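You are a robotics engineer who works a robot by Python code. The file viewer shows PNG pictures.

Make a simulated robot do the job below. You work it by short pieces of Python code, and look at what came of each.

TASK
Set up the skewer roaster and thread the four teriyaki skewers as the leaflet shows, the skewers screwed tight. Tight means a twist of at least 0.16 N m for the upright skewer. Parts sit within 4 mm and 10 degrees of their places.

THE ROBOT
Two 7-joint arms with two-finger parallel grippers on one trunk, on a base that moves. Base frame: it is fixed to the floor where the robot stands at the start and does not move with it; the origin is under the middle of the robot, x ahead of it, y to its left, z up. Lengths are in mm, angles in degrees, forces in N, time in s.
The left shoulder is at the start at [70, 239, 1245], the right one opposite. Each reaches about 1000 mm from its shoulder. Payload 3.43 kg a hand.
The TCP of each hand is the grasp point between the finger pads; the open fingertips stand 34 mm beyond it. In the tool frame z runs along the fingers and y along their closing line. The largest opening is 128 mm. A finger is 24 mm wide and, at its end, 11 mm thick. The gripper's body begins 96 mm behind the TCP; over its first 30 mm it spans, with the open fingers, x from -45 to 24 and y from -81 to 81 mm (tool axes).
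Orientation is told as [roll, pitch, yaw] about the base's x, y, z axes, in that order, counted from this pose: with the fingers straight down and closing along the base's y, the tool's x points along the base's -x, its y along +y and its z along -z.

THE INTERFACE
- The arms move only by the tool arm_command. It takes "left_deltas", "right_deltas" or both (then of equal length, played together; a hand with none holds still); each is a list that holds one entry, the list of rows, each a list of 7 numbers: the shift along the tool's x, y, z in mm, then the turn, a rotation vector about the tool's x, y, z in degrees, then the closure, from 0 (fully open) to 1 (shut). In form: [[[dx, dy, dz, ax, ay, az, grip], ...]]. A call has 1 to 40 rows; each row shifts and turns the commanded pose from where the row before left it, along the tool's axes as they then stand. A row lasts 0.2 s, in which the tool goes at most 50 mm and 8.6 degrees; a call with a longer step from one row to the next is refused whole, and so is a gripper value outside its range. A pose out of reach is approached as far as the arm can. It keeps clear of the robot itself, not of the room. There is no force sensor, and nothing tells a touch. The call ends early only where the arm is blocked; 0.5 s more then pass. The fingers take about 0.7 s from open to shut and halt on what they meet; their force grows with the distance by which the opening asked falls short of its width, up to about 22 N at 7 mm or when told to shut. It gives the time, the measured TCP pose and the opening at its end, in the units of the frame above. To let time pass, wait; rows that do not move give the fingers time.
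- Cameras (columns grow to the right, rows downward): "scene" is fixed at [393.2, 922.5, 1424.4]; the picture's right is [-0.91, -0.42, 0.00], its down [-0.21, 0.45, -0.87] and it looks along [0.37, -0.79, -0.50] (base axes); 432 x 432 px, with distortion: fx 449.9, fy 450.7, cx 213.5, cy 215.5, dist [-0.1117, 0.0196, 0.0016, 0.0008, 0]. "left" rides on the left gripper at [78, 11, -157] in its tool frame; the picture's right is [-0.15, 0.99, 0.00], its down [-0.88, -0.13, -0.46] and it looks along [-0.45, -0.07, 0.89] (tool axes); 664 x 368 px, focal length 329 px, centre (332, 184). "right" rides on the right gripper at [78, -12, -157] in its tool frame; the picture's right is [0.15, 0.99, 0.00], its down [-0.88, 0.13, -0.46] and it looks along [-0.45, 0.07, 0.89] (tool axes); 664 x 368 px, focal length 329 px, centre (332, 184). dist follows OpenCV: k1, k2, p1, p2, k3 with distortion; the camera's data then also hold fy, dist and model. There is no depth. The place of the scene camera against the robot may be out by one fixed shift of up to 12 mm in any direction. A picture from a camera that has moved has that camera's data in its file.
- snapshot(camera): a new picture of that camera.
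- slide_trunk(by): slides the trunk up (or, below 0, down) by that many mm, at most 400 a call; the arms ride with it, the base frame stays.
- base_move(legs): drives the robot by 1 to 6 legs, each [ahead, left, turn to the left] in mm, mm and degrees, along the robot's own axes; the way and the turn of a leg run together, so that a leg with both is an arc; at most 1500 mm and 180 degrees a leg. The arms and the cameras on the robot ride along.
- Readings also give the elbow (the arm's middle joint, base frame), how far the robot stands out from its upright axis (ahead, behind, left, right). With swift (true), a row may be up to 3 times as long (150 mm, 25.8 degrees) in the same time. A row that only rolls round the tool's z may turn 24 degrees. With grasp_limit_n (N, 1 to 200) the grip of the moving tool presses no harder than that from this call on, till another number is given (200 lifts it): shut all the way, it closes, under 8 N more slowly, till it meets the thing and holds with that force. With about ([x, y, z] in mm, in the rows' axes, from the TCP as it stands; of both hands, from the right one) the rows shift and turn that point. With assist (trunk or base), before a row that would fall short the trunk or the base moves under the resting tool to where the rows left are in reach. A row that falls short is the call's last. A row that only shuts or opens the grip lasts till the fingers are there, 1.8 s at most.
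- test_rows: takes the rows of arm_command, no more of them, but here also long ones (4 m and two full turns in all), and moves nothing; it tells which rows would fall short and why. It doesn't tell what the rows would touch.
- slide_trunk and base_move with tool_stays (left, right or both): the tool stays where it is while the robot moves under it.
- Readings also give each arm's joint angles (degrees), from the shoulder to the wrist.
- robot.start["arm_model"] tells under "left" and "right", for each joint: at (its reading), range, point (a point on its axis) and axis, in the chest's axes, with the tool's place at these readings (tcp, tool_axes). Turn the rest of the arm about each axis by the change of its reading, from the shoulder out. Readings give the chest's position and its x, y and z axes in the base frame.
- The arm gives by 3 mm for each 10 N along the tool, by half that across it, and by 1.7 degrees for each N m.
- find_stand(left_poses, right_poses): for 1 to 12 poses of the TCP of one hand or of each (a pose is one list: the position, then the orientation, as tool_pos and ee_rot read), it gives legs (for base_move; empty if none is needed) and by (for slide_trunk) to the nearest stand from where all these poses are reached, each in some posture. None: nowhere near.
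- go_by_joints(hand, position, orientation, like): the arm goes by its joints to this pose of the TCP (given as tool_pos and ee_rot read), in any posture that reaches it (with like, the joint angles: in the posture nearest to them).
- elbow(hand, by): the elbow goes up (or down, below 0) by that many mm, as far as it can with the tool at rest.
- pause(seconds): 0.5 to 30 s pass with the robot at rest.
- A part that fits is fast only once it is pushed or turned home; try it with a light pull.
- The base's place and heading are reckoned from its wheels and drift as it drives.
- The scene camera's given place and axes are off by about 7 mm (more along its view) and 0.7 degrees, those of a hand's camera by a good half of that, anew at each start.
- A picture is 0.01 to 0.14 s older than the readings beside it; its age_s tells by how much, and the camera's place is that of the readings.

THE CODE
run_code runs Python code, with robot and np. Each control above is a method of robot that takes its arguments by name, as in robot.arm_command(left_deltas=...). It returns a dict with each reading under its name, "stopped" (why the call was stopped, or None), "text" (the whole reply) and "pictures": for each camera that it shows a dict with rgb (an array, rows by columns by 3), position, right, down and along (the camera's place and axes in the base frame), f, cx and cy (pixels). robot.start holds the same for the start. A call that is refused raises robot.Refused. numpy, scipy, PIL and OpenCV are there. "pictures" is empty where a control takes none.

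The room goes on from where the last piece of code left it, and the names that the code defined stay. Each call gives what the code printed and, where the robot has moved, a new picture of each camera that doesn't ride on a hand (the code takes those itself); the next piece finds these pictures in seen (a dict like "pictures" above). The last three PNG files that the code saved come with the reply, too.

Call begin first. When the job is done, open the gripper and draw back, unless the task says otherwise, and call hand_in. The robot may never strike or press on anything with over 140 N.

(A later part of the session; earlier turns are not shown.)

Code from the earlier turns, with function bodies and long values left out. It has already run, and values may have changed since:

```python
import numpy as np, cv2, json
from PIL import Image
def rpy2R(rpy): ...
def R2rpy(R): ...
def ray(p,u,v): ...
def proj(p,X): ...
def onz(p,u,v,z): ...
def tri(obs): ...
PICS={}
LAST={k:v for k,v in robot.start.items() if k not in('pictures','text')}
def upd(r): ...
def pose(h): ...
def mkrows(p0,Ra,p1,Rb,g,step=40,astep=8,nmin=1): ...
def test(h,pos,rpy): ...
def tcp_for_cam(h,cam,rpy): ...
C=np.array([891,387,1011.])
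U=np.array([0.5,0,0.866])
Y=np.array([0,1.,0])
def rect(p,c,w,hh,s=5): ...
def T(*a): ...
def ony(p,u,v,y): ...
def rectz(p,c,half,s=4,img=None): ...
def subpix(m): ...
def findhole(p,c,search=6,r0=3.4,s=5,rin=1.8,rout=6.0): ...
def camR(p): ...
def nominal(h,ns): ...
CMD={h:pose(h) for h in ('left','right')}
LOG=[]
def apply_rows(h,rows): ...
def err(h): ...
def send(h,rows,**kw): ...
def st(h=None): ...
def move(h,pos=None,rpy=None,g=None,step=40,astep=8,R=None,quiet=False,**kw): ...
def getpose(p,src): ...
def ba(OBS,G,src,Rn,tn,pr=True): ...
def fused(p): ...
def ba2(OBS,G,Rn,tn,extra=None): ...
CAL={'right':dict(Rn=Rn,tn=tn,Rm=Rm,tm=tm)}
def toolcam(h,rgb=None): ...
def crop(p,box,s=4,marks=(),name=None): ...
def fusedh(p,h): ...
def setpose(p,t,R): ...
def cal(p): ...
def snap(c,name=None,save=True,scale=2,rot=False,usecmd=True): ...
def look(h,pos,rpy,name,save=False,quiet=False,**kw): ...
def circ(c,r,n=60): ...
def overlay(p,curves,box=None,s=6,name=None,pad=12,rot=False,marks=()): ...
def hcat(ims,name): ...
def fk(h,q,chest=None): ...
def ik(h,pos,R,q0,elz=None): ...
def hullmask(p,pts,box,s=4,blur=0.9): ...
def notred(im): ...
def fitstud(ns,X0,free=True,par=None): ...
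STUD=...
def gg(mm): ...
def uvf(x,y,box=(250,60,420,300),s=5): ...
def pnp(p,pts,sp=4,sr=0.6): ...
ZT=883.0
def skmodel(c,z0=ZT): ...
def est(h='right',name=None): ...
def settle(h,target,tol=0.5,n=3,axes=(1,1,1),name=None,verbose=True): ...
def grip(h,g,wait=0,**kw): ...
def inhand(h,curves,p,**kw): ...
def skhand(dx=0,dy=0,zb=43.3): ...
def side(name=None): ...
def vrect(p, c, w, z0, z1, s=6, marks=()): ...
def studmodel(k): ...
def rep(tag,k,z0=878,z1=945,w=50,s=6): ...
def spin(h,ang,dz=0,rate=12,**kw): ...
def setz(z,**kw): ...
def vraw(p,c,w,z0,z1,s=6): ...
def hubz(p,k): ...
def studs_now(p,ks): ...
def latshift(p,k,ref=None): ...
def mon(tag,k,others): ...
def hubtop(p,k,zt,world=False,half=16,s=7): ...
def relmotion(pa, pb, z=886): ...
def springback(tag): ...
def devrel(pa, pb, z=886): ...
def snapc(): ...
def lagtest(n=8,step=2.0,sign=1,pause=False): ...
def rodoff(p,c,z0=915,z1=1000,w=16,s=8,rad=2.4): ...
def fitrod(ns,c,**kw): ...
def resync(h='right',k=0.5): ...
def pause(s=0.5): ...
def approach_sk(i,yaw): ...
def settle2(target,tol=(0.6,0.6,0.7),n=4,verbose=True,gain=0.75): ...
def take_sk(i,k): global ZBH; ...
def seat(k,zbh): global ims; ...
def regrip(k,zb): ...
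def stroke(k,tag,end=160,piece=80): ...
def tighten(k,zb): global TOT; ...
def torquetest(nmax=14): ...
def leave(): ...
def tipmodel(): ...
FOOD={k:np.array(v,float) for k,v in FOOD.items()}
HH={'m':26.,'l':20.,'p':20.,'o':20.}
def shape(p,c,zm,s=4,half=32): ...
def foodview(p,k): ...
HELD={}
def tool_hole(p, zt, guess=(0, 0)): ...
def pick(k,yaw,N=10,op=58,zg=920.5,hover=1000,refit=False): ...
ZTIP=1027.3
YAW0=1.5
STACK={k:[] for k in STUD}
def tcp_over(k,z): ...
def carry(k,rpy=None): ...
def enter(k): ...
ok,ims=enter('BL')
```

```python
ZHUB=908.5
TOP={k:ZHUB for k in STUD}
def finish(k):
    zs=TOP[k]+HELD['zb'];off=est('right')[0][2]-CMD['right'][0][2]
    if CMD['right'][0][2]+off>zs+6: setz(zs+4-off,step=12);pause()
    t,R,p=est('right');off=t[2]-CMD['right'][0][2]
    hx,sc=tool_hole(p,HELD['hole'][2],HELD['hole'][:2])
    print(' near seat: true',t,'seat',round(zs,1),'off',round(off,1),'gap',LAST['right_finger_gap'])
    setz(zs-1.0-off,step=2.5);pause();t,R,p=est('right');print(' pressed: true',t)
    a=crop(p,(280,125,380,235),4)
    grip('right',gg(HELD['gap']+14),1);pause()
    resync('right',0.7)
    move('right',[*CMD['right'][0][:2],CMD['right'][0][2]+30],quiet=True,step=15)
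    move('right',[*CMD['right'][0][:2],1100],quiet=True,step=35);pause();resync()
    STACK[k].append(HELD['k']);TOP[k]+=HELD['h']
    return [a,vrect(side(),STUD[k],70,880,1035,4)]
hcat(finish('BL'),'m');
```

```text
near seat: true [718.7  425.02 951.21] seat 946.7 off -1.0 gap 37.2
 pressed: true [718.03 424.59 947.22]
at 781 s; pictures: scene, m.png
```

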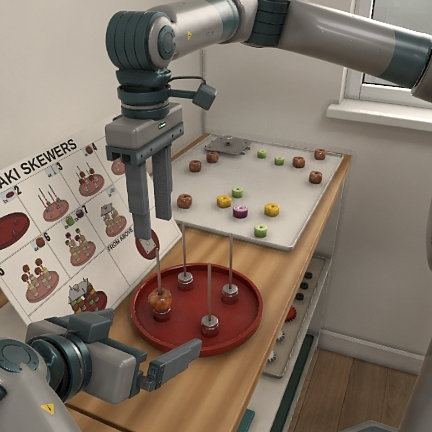

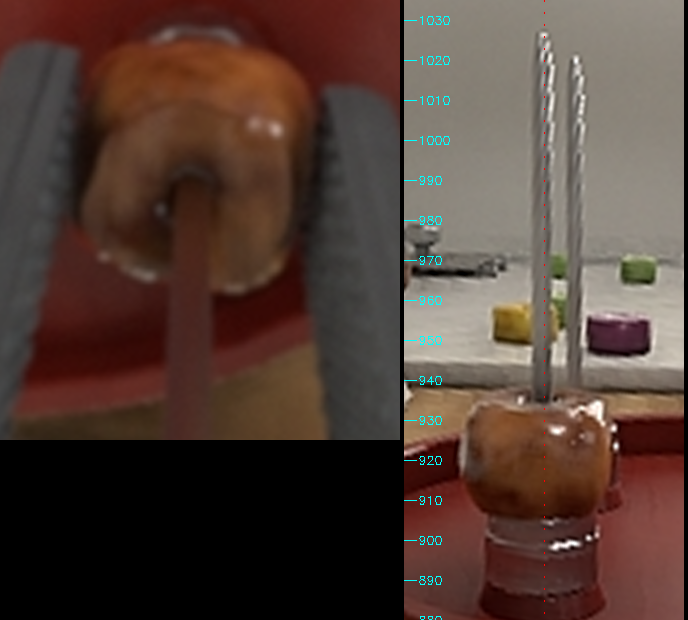

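```python
HH['m']=27.5;TOP['BL']=ZHUB+27.5
def via(elz=1400):
    move('right',[735,100,1105],[0,0,-20],quiet=True)
    dz=elz-LAST['right_elbow'][2]
    if dz>25: upd(robot.elbow(hand='right',by=float(dz)))
    pause();resync('right',0.6)
def thread(f,yaw,k,**kw):
    via()
    a=pick(f,yaw,**kw)
    lo={'m':31,'p':30,'l':25,'o':29}[f[0]]
    if HELD['gap']<lo or np.linalg.norm(HELD['hole'][:2])>3.5:
        hcat(a,'m');print('CHECK PICK');return False
    b=carry(k);ok,c=enter(k)
    hcat([a[0],a[2]]+b,'m')
    if not ok: hcat(c,'m2');return False
    d=finish(k);hcat(c+d,'m2');print(STACK,TOP,'elb',LAST['right_elbow']);return True
thread('m6',-76,'BR')
```

```text
m6 sil [ 610.59 -227.02] hole [ 609.65 -226.65] 0.78 face 10.8 0.117 size 33.5
 hole [ 609.65 -226.55  910.  ] 0.78 moved [-1.05 -0.15] yaw -79.2 resync (array([ 5.8, -0.9, -0.6]), array([0.  , 0.03, 0.08]))
 gap 42.2 35.6 zb 43.2 hole in tool [-1.13 -1.65 16.17] 0.73 elb [338.8, -417.2, 1253.0]
 resync (array([-1.1, -4.9, -1.4]), array([ 0.12, -0.04,  0.2 ]))
 hole now [-0.88 -0.06 16.17] 0.79 gap 35.4
 at [ 719.15  334.54 1077.28] want [ 719.17  336.23 1076.47]
 after 14 mm: true [ 719.43  336.2  1062.77] lag -0.5
 hole [-0.92  0.04 16.17] 0.77 gap 34.7
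 after 45 mm: true [ 718.13  336.04 1031.46] lag -0.8
 near seat: true [718.04 336.29 957.24] seat 951.7 off 0.5 gap 34.7
 pressed: true [718.56 336.74 951.67]
{'FR': [], 'FL': [], 'BR': ['m6'], 'BL': ['m5']} {'FR': 908.5, 'FL': 908.5, 'BR': 936.0, 'BL': 936.0} elb [677.8, -0.5, 1368.7]
at 828 s; pictures: scene, m.png, m2.png
```

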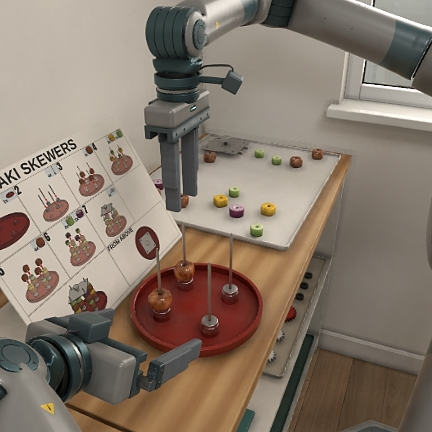

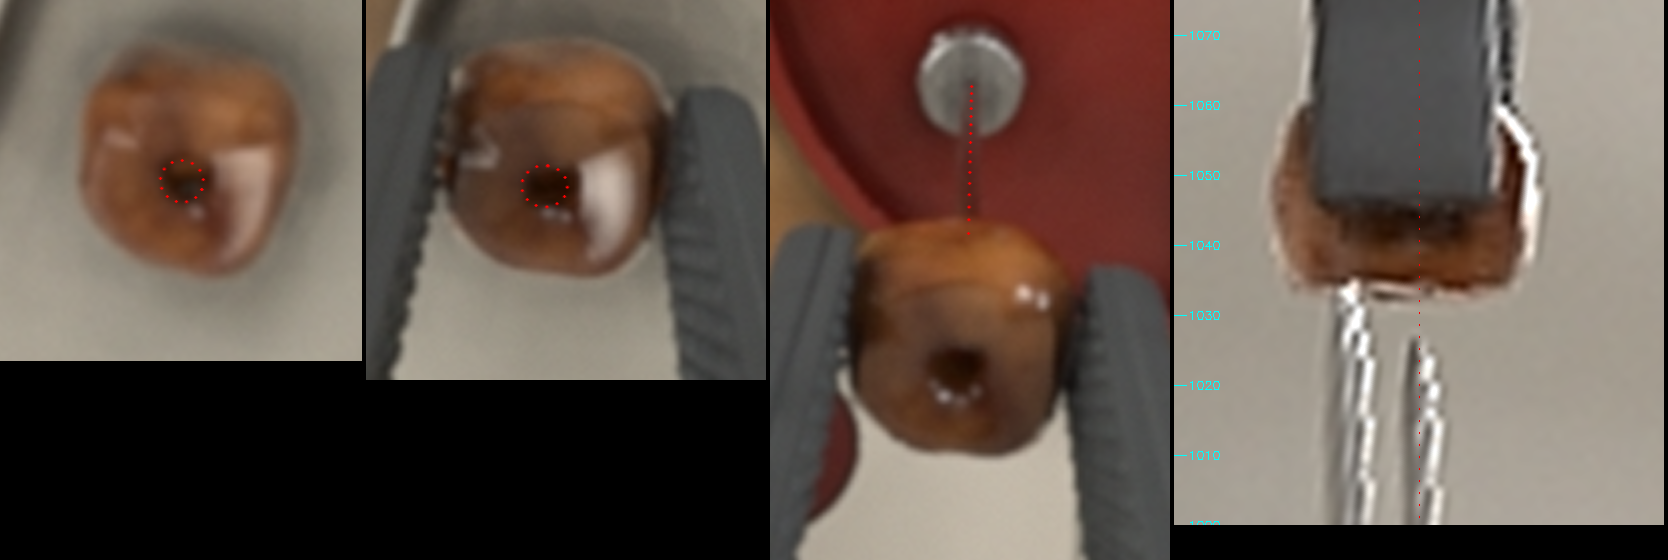

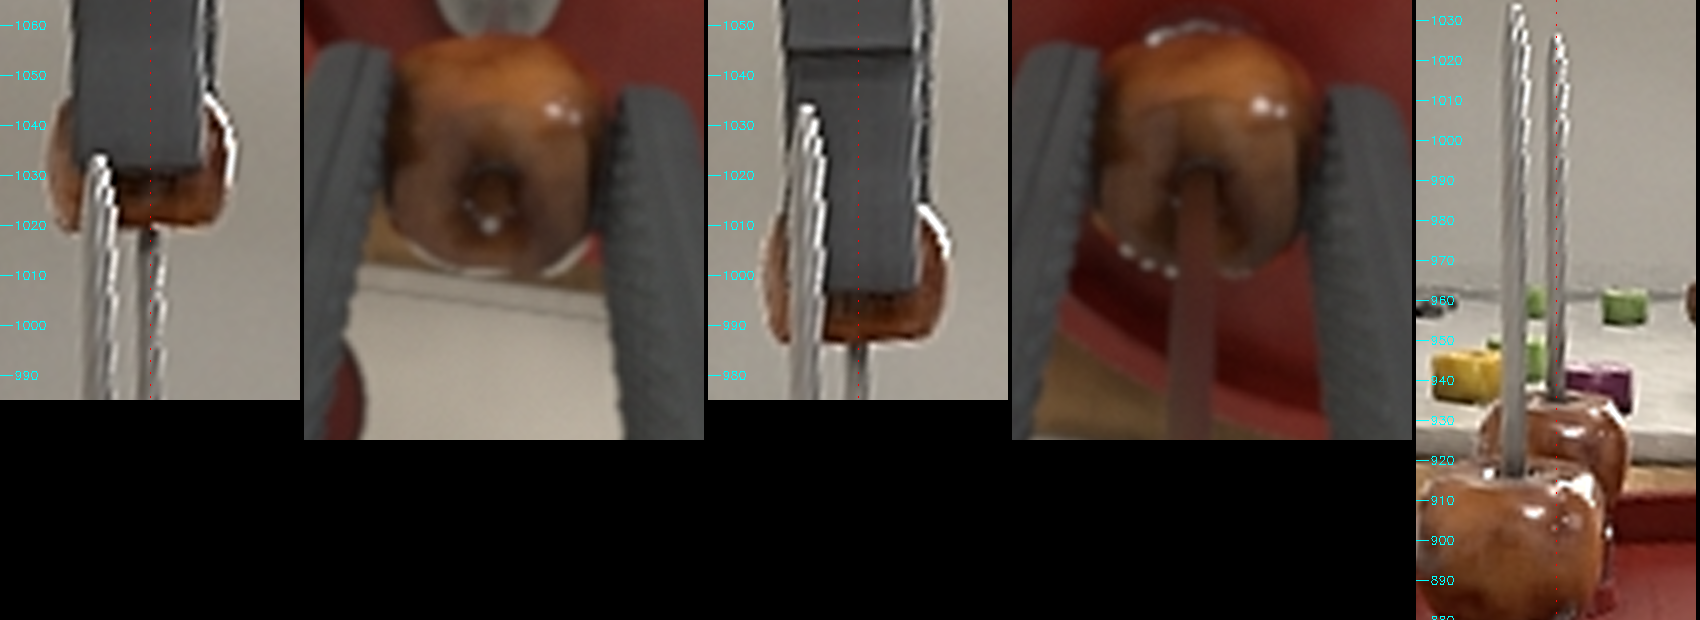

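```python
print([(l[1][0].round(1).tolist(),(l[2][0]-l[1][0]).round(1).tolist(),l[3]) for l in LOG[-32:-14]])
via()
look('right',[720,-20,1105],[0,0,0],'g2',True)
look('right',[700,-260,1105],[0,0,-10],'g3',True)
look('right',[900,-130,1105],[0,0,-10],'g4',True)
```

```text
[([719.1, 425.3, 1073.0], [-1.3, -0.4, -1.2], 768.9), ([719.1, 425.3, 1059.0], [-1.6, 0.5, -0.8], 770.8), ([719.1, 425.3, 1028.0], [-0.7, -0.2, -1.8], 773.1), ([719.1, 425.3, 952.2], [-0.3, -0.5, -0.9], 775.4), ([719.1, 425.3, 946.7], [-1.3, -0.7, 0.5], 776.9), ([719.1, 425.3, 946.7], [-0.7, 0.4, -0.5], 778.1), ([718.7, 425.5, 976.1], [-0.1, -1.1, 0.8], 779.5), ([718.7, 425.5, 1100.0], [0.8, 4.6, -0.3], 780.9), ([735.0, 100.0, 1105.0], [-2.2, -1.3, 0.2], 783.8), ([610.7, -226.4, 1060.0], [4.8, -2.2, -2.7], 787.8), ([610.7, -226.4, 1000.0], [4.7, -1.5, -0.6], 789.5), ([609.7, -226.5, 935.0], [-0.6, -0.3, 1.4], 791.4), ([609.7, -226.5, 921.5], [-0.1, 0.5, 6.5], 792.9), ([609.6, -227.2, 915.7], [0.4, 1.2, 12.0], 793.8), ([609.9, -227.9, 910.4], [-0.7, 2.1, 15.0], 795.0), ([609.9, -227.9, 910.4], [-5.4, 0.9, 16.3], 797.8), ([609.9, -227.9, 910.4], [-7.1, 0.8, 15.7], 803.2), ([609.9, -227.9, 935.4], [-0.4, 0.9, -0.2], 804.4)]
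g2 [ 720.  -20. 1105.] err [0.9 0.9 1.5] [-0.1 -0.3 -0. ] q [116.2, 50.6, -108.5, 118.2, -74.9, 84.3, -116.2] elb [539.2, -305.8, 1367.7]
g3 [ 700. -260. 1105.] err [-0.6 -2.1 -2.4] [ 0.16 -0.23 -0.1 ] q [119.1, 75.9, -110.0, 107.6, -81.1, 95.5, -139.4] elb [391.7, -403.1, 1300.3]
g4 [ 900. -130. 1105.] err [ 1.8  0.2 -0.1] [-0.03 -0.2  -0.1 ] q [109.7, 43.2, -110.2, 75.7, -74.8, 87.1, -140.7] elb [589.4, -264.2, 1348.5]
at 839 s; pictures: scene, g2.png, g3.png, g4.png
```

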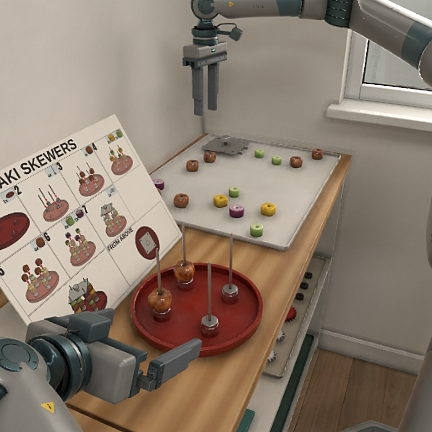

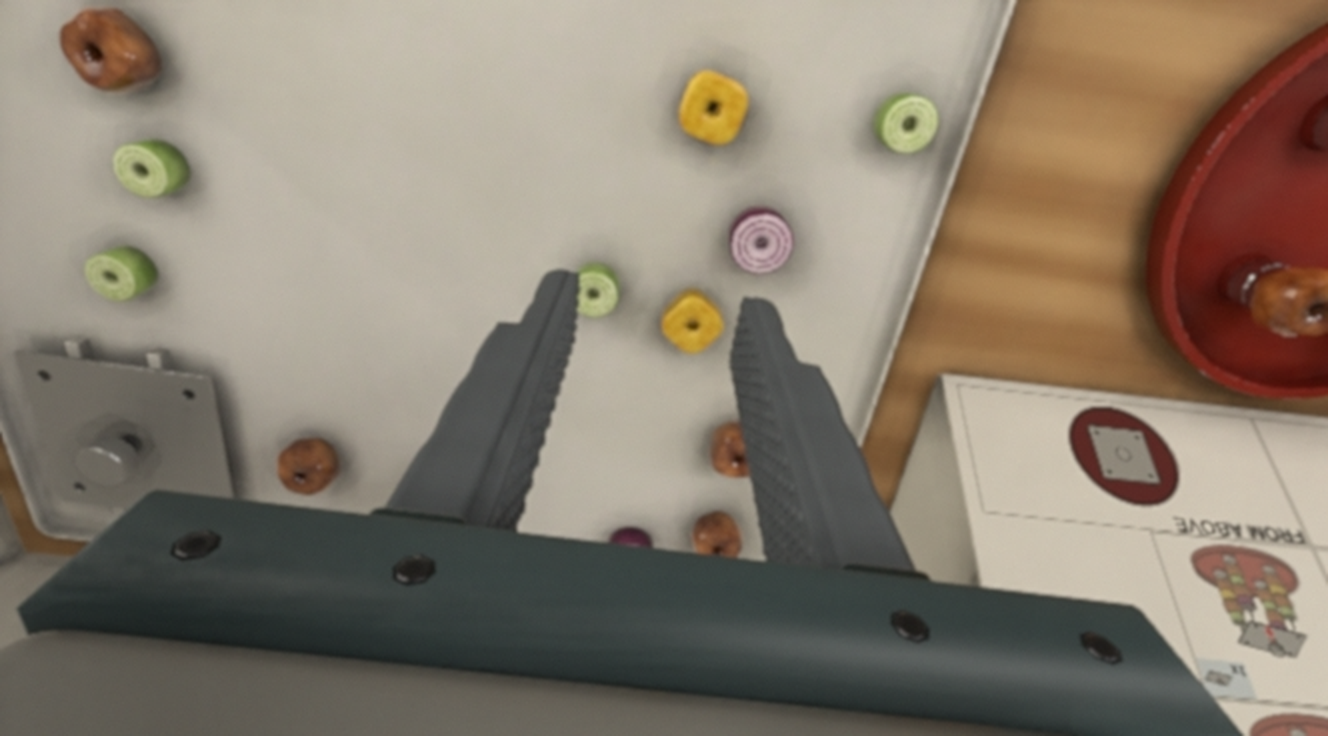

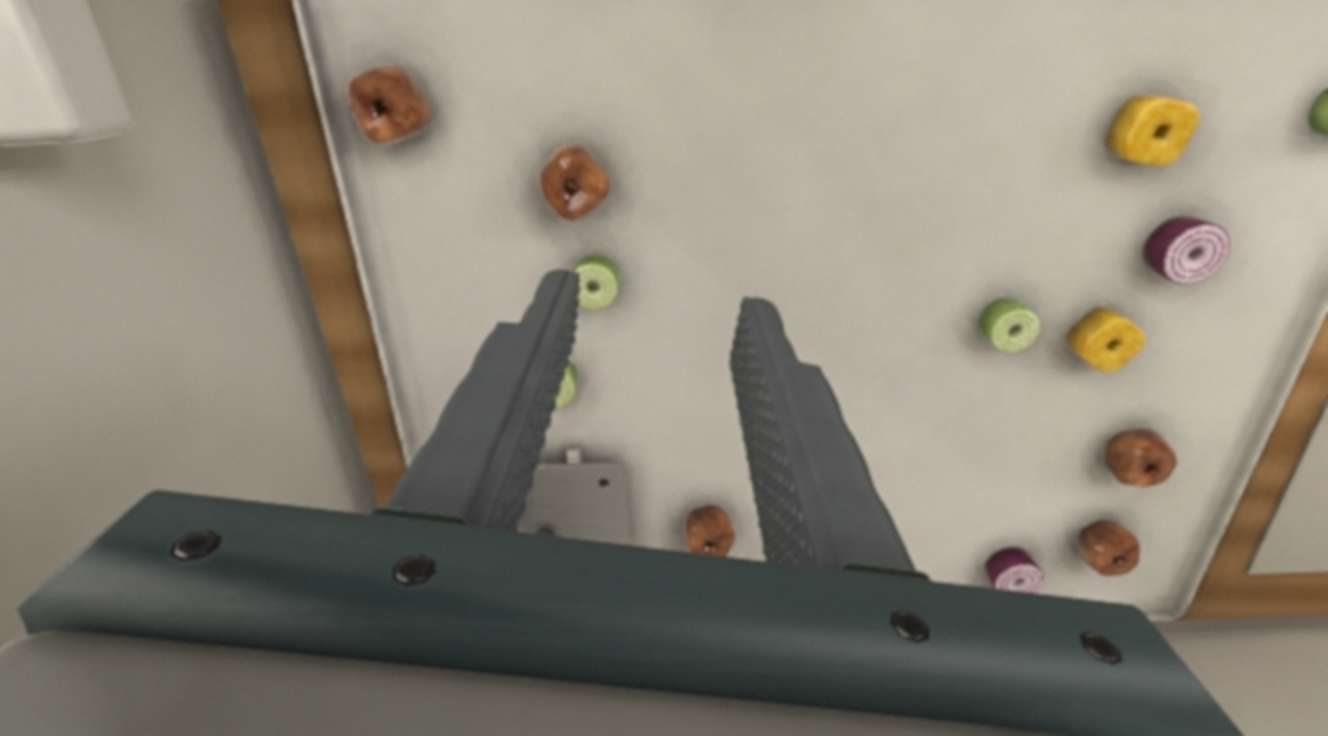

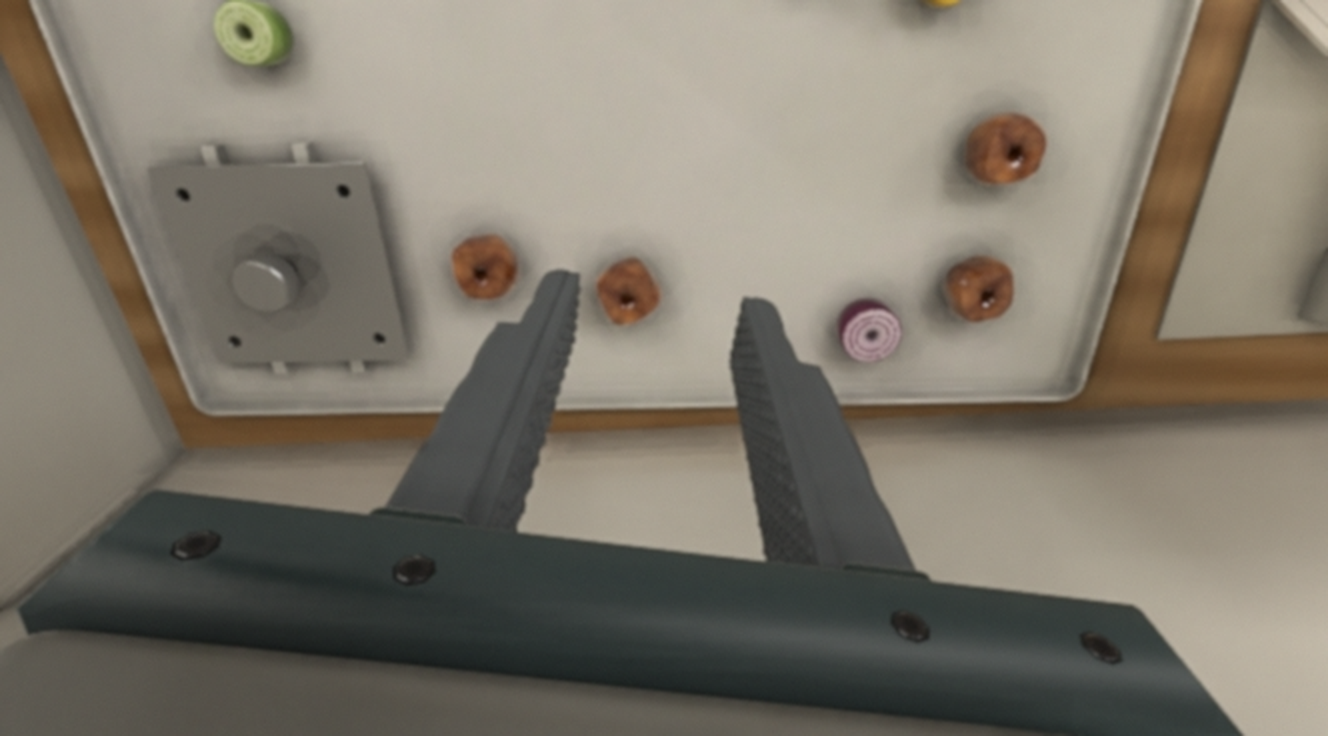

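```python
new={}
for k,a in {'p1':[('g2',713,107),('g3',1161,131)],'o2':[('g2',762,242),('g3',1196,252)],'p2':[('g2',693,325),('g3',1113,345)],'l1':[('g2',593,293),('g3',1016,329)],'l3':[('g2',141,169),('g3',592,286)],
 'l4':[('g2',110,275),('g4',245,32)],'m7':[('g2',93,52),('g3',571,187)],'m1':[('g3',1152,467),('g4',1016,152)],'m2':[('g3',1120,556),('g4',988,297)],'o1':[('g3',1020,580),('g4',871,335)],'m4':[('g2',300,475),('g4',481,274)]}.items():
    X,e=T(*a);new[k]=X[:2];print(k,X,e,X[:2]-FOOD[k])
A=np.array([FOOD[k] for k in new]);B=np.array([new[k] for k in new])
za=(A-A.mean(0))@[1,1j];zb_=(B-B.mean(0))@[1,1j];th=np.angle((zb_*za.conj()).sum());Rt=np.array([[np.cos(th),-np.sin(th)],[np.sin(th),np.cos(th)]])
TF=lambda v,Rt=Rt,a=A.mean(0),b=B.mean(0):(np.array(v)-a)@Rt.T+b
print('turn',np.degrees(th),'centre shift',TF([800,-150])-[800,-150],'res',np.abs(TF(A)-B).max())
FOOD={k:TF(v) for k,v in FOOD.items() if k not in('m5','m6')};print(FOOD)
for n,uv in [('g3',(295,0)),('g3',(403,460)),('g4',(205,413)),('g4',(1075,398)),('g4',(1200,0)),('g2',(1013,0)),('g2',(868,440))]: print('rim',onz(PICS[n],uv[0]/2,uv[1]/2,893).round())
for n,uv in [('g1',(400,3)),('g1',(1320,155)),('g1',(327,20))]: print('old rim -> new',onz(PICS[n],uv[0]/2,uv[1]/2,893).round(),TF(onz(PICS[n],uv[0]/2,uv[1]/2,893)[:2]).round())
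def settle2(target,tol=(0.6,0.6,0.7),n=4,verbose=True,gain=0.75):
    c0=CMD['right'][0].copy();t0=None
    for i in range(n+1):
        t,R,p=est('right');d=np.array(target,float)-t
        if verbose: print('  true',t,'d',d)
        if t[2]-CMD['right'][0][2]>4.5:
            move('right',CMD['right'][0]+[0,0,12],quiet=True);raise RuntimeError(f'blocked from below at {t}')
        if (np.abs(d)<tol).all() or i==n: return p
        move('right',CMD['right'][0]+np.clip(gain*d,-2.5,2.5),quiet=True);pause()
```

```text
p1 [670.62  -0.74 903.24] [0.01, 0.01] [8.32 2.36]
o2 [736.58  39.77 903.14] [0.12, 0.12] [7.68 2.57]
p2 [793.57   9.8  902.79] [0.32, 0.32] [8.37 2.7 ]
l1 [781.4  -51.82 904.06] [0.07, 0.07] [7.3  2.58]
l3 [ 749.   -303.11  900.93] [0.34, 0.34] [8.5  1.89]
l4 [ 814.9  -334.52  900.4 ] [0.1, 0.1] [8.3  0.98]
m7 [ 691.02 -309.28  908.02] [0.24, 0.24] [8.32 1.42]
m1 [880.12  55.31 909.69] [0.21, 0.21] [ 7.42 -0.29]
m2 [961.91  60.03 904.96] [1.15, 1.15] [9.71 5.63]
o1 [985.5   -4.96 903.26] [0.95, 0.95] [7.9  2.14]
m4 [ 940.95 -234.64  906.51] [0.03, 0.03] [8.65 0.76]
turn 0.0549565692853763 centre shift [8.27 2.06] res 3.4213341304361222
{'m1': array([880.78,  57.73]), 'm2': array([960.28,  56.6 ]), 'm3': array([ 957.98, -150.8 ]), 'm4': array([ 940.65, -233.22]), 'm7': array([ 691.13, -308.75]), 'm8': array([ 649.52, -402.69]), 'l1': array([782.28, -52.37]), 'l2': array([662.63, 101.92]), 'l3': array([ 748.92, -303.  ]), 'l4': array([ 815.05, -333.44]), 'p1': array([670.43,  -1.17]), 'p2': array([793.32,   9.14]), 'o1': array([985.74,  -4.87]), 'o2': array([736.99,  39.19])}
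rim [ 600. -439.  893.]
rim [ 875. -443.  893.]
rim [1038. -437.  893.]
rim [1039.  136.  893.]
rim [813. 139. 893.]
rim [601. 138. 893.]
rim [863. 143. 893.]
old rim -> new [ 575. -410.  893.] [ 584. -408.]
old rim -> new [574.   4. 893.] [582.   6.]
old rim -> new [ 586. -440.  893.] [ 595. -438.]
at 839 s; pictures: none, as the robot has not moved
```

```python
RAD={'m':22,'p':21,'l':14.5,'o':18}
GONE={'m5','m6'}
def room(k,yaw,op):
    a=np.radians(yaw);ex=np.array([np.cos(a),np.sin(a)]);ey=np.array([-np.sin(a),np.cos(a)])
    pts=np.array([FOOD[k]+s*u*ey+v*ex for s in(-1,1) for u in np.linspace(op/2,op/2+12,3) for v in np.linspace(-12,12,5)])
    d={'rim':min(pts[:,0].min()-590,1031-pts[:,0].max(),pts[:,1].min()+433,132-pts[:,1].max())}
    for j in FOOD:
        if j!=k and j not in GONE: d[j]=np.linalg.norm(pts-FOOD[j],axis=1).min()-RAD[j[0]]
    d['plate']=np.linalg.norm(np.maximum(np.abs(pts-[939.7,-352])-[75,60],0),axis=1).min()
    j=min(d,key=d.get);return round(float(d[j]),1),j
_pick=pick
def pick(k,yaw,op=None,**kw):
    op=op or {'m':54,'p':52,'l':44,'o':50}[k[0]]
    r=room(k,yaw,op);print(' room',r)
    if r[0]<5: raise RuntimeError('no room')
    out=_pick(k,yaw,op=op,**kw);GONE.add(k);return out
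for k,ys in {'m7':[-50],'m3':[27,-63],'m4':[8,-82],'m1':[19,-71],'m2':[13,-77],'m8':[-72],'p1':[-12,-102,78],'p2':[-36,54],'l1':[0,-45,-90,45],'l2':[-90,-60],'l3':[-90,-45,0],'l4':[-90,-45,0],'o1':[0,-45,-20],'o2':[0,-45,-90,45]}.items():
    print(k,[(y,room(k,y,{'m':54,'p':52,'l':44,'o':50}[k[0]])) for y in ys])
thread('m7',-50,'FR')
```

```text
m7 [(-50, (8.1, 'l3'))]
m3 [(27, (26.7, 'm4')), (-63, (32.8, 'rim'))]
m4 [(8, (18.5, 'plate')), (-82, (41.5, 'plate'))]
m1 [(19, (33.5, 'rim')), (-71, (16.8, 'm2'))]
m2 [(13, (8.6, 'o1')), (-77, (16.8, 'm1'))]
m8 [(-72, (6.8, 'rim'))]
p1 [(-12, (29.3, 'o2')), (-102, (27.4, 'o2')), (78, (27.4, 'o2'))]
p2 [(-36, (9.3, 'l1')), (54, (7.4, 'o2'))]
l1 [(0, (6.5, 'p2')), (-45, (8.3, 'p2')), (-90, (29.7, 'p2')), (45, (18.3, 'p2'))]
l2 [(-90, (18.1, 'rim')), (-60, (2.7, 'rim'))]
l3 [(-90, (1.8, 'm7')), (-45, (5.1, 'm7')), (0, (26.6, 'm7'))]
l4 [(-90, (15.6, 'plate')), (-45, (17.1, 'plate')), (0, (37.6, 'plate'))]
o1 [(0, (5.9, 'm2')), (-45, (10.6, 'rim')), (-20, (13.1, 'm2'))]
o2 [(0, (23.3, 'p2')), (-45, (18.2, 'p1')), (-90, (5.4, 'p2')), (45, (4.0, 'p2'))]
 room (8.1, 'l3')
m7 sil [ 691.62 -310.48] hole [ 689.68 -309.81] 0.76 face 36.9 0.146 size 33.7
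 hole [ 689.57 -309.7   910.  ] 0.76 moved [-1.56 -0.95] yaw -53.1 resync (array([ 0.9, -0.5,  0.4]), array([0.25, 0.03, 0.05]))
 gap 36.6 36.6 zb 37.8 hole in tool [-0.2  -0.12 10.75] 0.64 elb [373.5, -413.1, 1257.9]
 resync (array([ 0.4,  2.2, -1.3]), array([ 0.14,  0.15, -0.08]))
 hole now [-0.13  0.15 10.75] 0.67 gap 36.6
 at [ 630.08  333.48 1071.41] want [ 629.94  333.08 1071.05]
 after 14 mm: true [ 630.63  333.08 1058.58] lag 1.2
 hole [ 0.02  0.12 10.75] 0.68 gap 36.6
 after 45 mm: true [ 629.18  334.08 1027.5 ] lag 1.1
 near seat: true [628.46 332.11 951.31] seat 946.3 off 2.9 gap 36.6
 pressed: true [628.99 333.16 947.5 ]
{'FR': ['m7'], 'FL': [], 'BR': ['m6'], 'BL': ['m5']} {'FR': 936.0, 'FL': 908.5, 'BR': 936.0, 'BL': 936.0} elb [678.7, -1.3, 1390.5]
at 877 s; pictures: scene, m.png, m2.png
```

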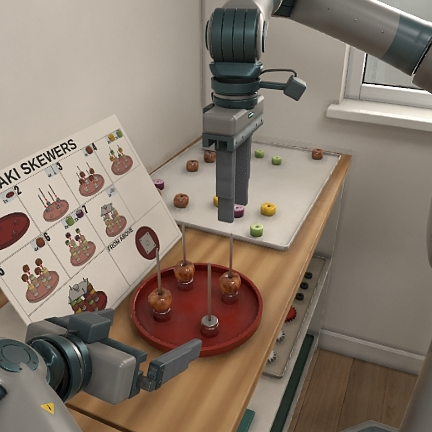

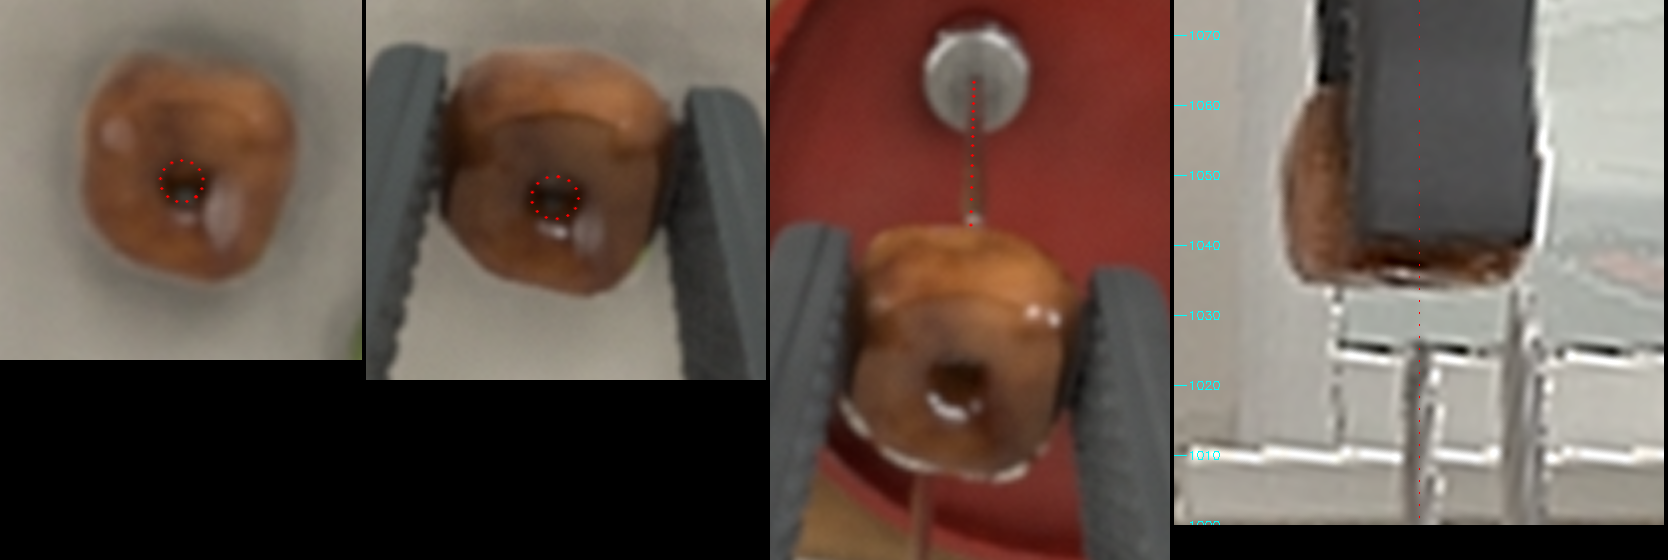

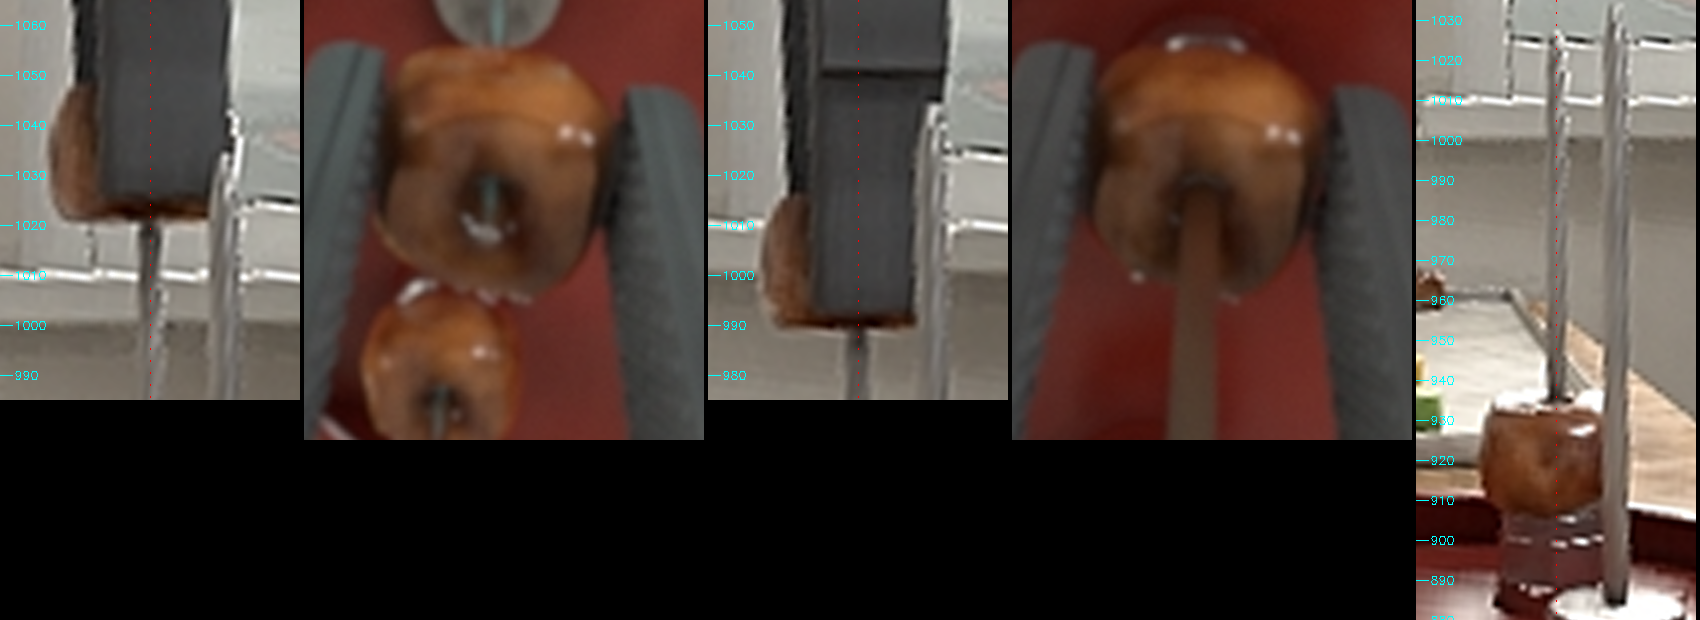

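```python
thread('m3',-63,'FL')
```

```text
room (32.8, 'rim')
m3 sil [ 958.3  -152.72] hole [ 956.74 -151.41] 0.7 face 24.2 0.152 size 33.8
 hole [ 956.65 -151.27  910.  ] 0.7 moved [-1.32 -0.47] yaw -65.8 resync (array([ 0.8, -0. , -0.4]), array([ 0.14, -0.11,  0.12]))
 gap 37.1 37.1 zb 38.5 hole in tool [-1.21 -0.13 11.46] 0.72 elb [634.0, -225.0, 1267.5]
 resync (array([-0.1, -1.2, -2.6]), array([-0.27,  0.04,  0.  ]))
 hole now [-0.74  0.16 11.46] 0.73 gap 37.1
 at [ 627.41  422.91 1071.46] want [ 626.63  423.06 1071.76]
 after 14 mm: true [ 627.93  423.71 1058.48] lag 1.0
 hole [-0.8   0.22 11.46] 0.71 gap 37.1
 after 45 mm: true [ 626.56  423.7  1026.14] lag -0.3
 near seat: true [625.74 424.41 951.4 ] seat 947.0 off -0.2 gap 37.1
 pressed: true [625.28 424.46 948.2 ]
{'FR': ['m7'], 'FL': ['m3'], 'BR': ['m6'], 'BL': ['m5']} {'FR': 936.0, 'FL': 936.0, 'BR': 936.0, 'BL': 936.0} elb [661.7, 88.0, 1398.3]
at 916 s; pictures: scene, m.png, m2.png
```

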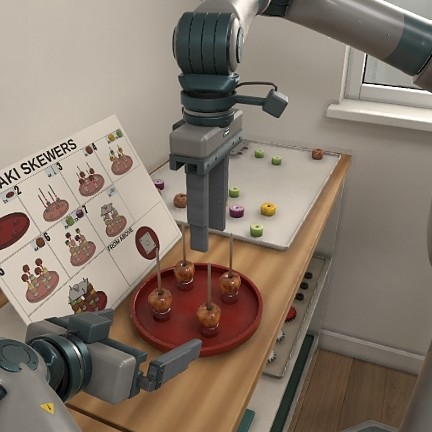

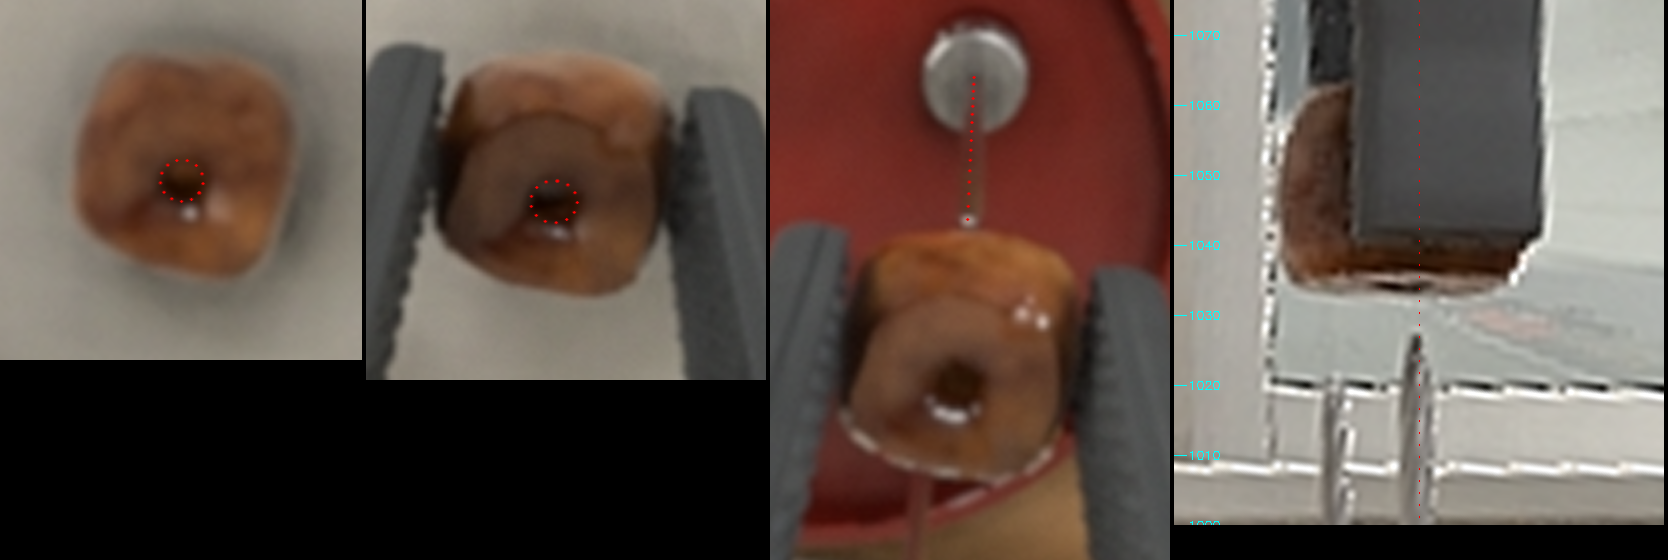

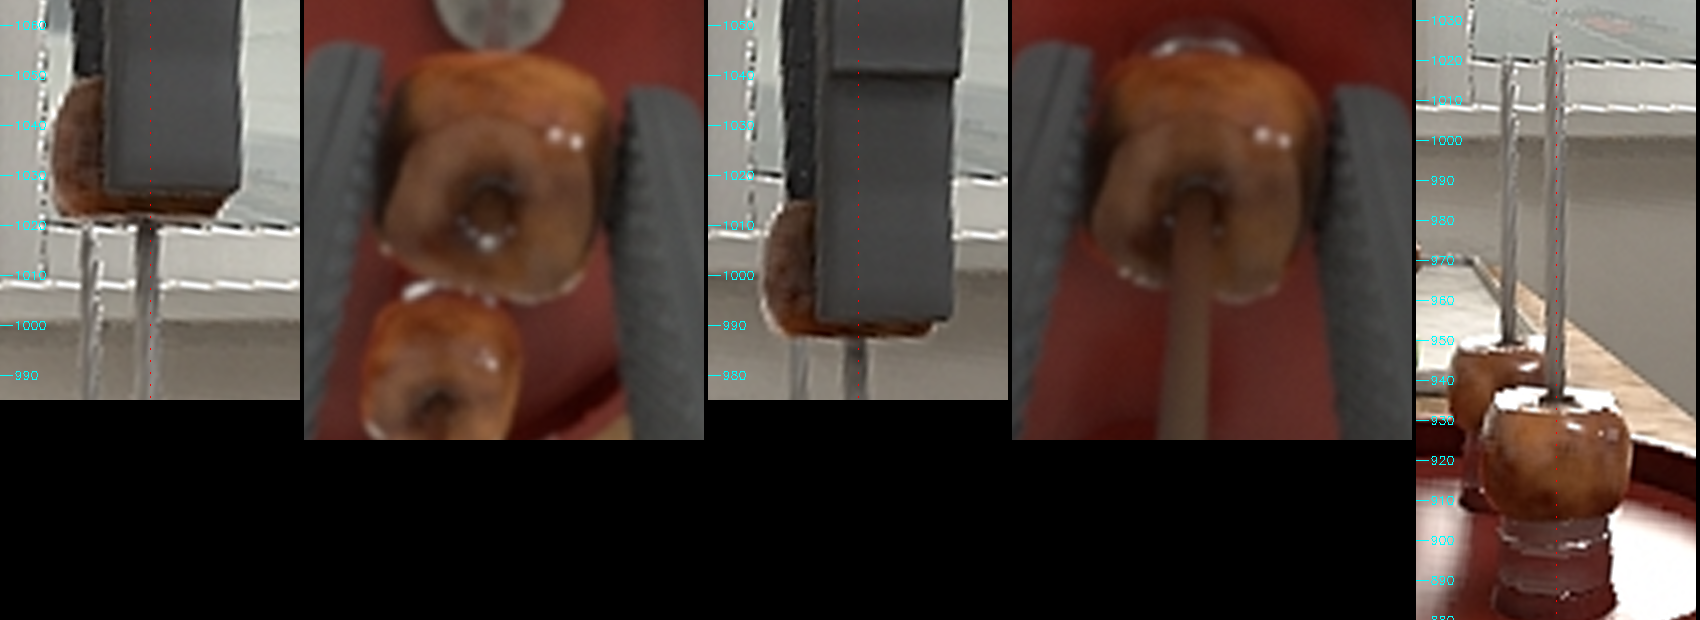

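```python
def leafzoom(n,dy,du,px,py,w,hh,s0,W,Hh,off,s=14):
    c=C+Y*dy+U*du-U*off
    c=c-Y*(px/s0-W/2)-U*(py/s0-Hh/2)
    return rect(PICS[n],c,w,hh,s)
a=leafzoom('leaf2',-100,65,885,370,56,60,5,260,190,10,12)
b=leafzoom('leaf4',95,-55,635,620,66,70,6,230,150,20,10)
hcat([a,b],'m');
Image.fromarray(leafzoom('leaf5',-95,-55,705,620,50,50,6,230,150,20,16)).save('m2.png')
```

```text
at 916 s; pictures: m.png, m2.png
```

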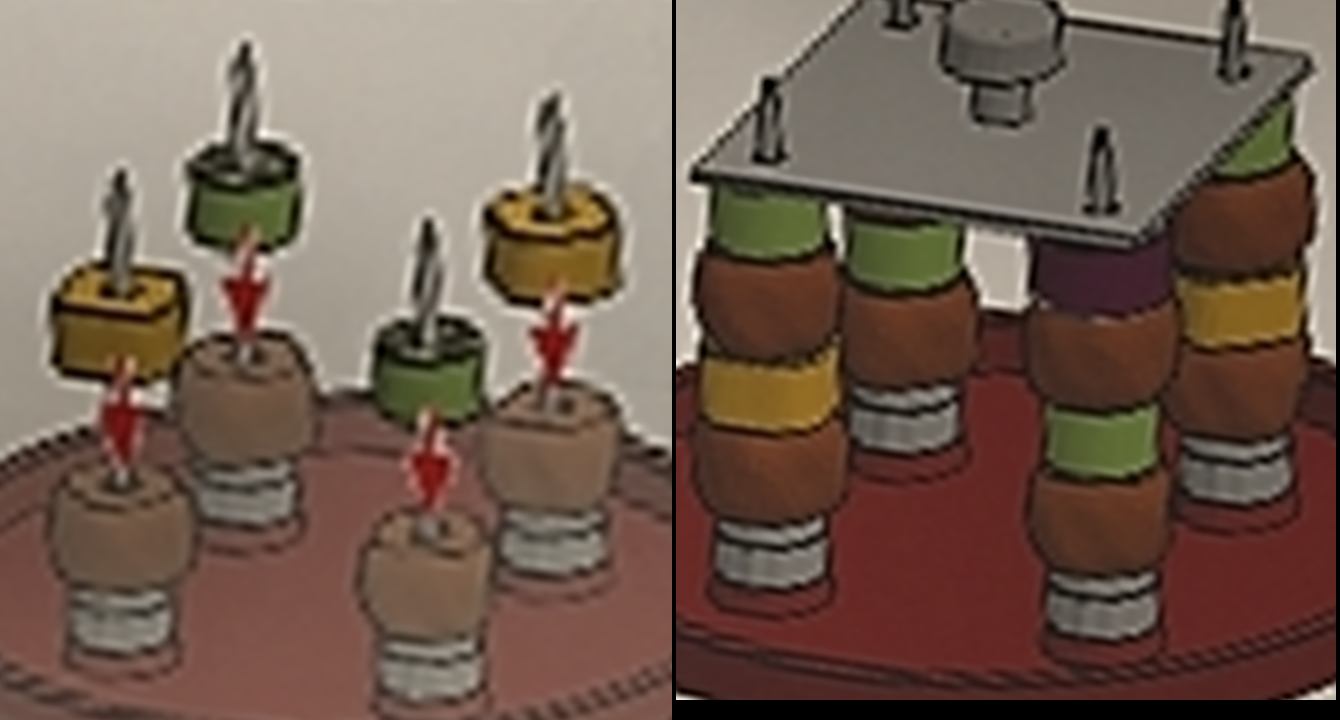

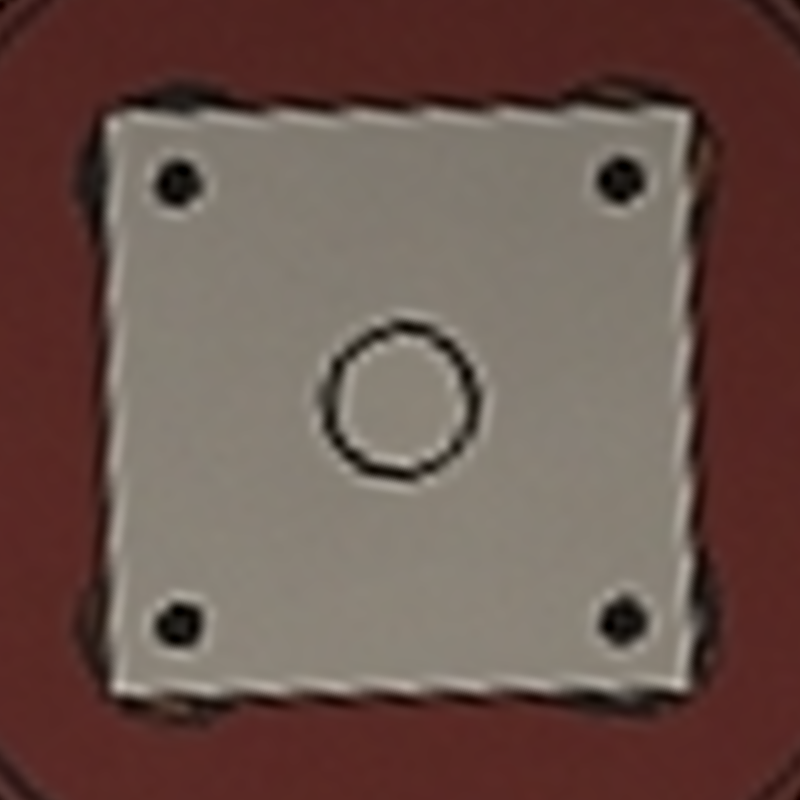

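```python
def thread(f,yaw,k,tyaw=None,**kw):
    via()
    a=pick(f,yaw,**kw)
    lo={'m':31,'p':30,'l':25,'o':29}[f[0]]
    if HELD['gap']<lo or np.linalg.norm(HELD['hole'][:2])>3.5:
        hcat(a,'m');print('CHECK PICK');return False
    b=carry(k,None if tyaw is None else [0,0,tyaw]);ok,c=enter(k)
    hcat([a[0],a[2]]+b,'m')
    if not ok: hcat(c,'m2');return False
    d=finish(k);hcat(c+d,'m2');print(STACK,TOP,'elb',LAST['right_elbow']);return True
thread('p1',-12,'BR',tyaw=-39)
```

```text
room (29.3, 'o2')
p1 sil [673.43  -1.8 ] hole [671.44  -1.92] 0.95 face -11.2 0.168 size 35.0
 hole [671.28  -1.91 902.5 ] 0.95 moved [ 0.85 -0.73] yaw -11.2 resync (array([-1.8, -0. ,  0.5]), array([ 0.3 , -0.28, -0.04]))
 gap 34.4 34.4 zb 37.5 hole in tool [-0.91  0.1  18.05] 0.86 elb [560.4, -308.7, 1280.0]
 resync (array([0.5, 4.1, 0.2]), array([-0.28, -0.02, -0.16]))
 hole now [ 0.24 -0.39 18.05] 0.9 gap 34.4
 at [ 718.44  335.48 1070.82] want [ 720.03  335.73 1070.85]
 after 14 mm: true [ 719.99  335.87 1056.71] lag -0.1
 hole [ 0.39 -0.3  18.05] 0.9 gap 33.9
 after 45 mm: true [ 719.68  336.51 1026.13] lag 0.3
 near seat: true [719.07 336.63 978.21] seat 973.5 off -0.6 gap 33.9
 pressed: true [719.29 337.34 973.67]
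{'FR': ['m7'], 'FL': ['m3'], 'BR': ['m6', 'p1'], 'BL': ['m5']} {'FR': 936.0, 'FL': 936.0, 'BR': 956.0, 'BL': 936.0} elb [677.3, 2.5, 1389.8]
at 954 s; pictures: scene, m.png, m2.png
```

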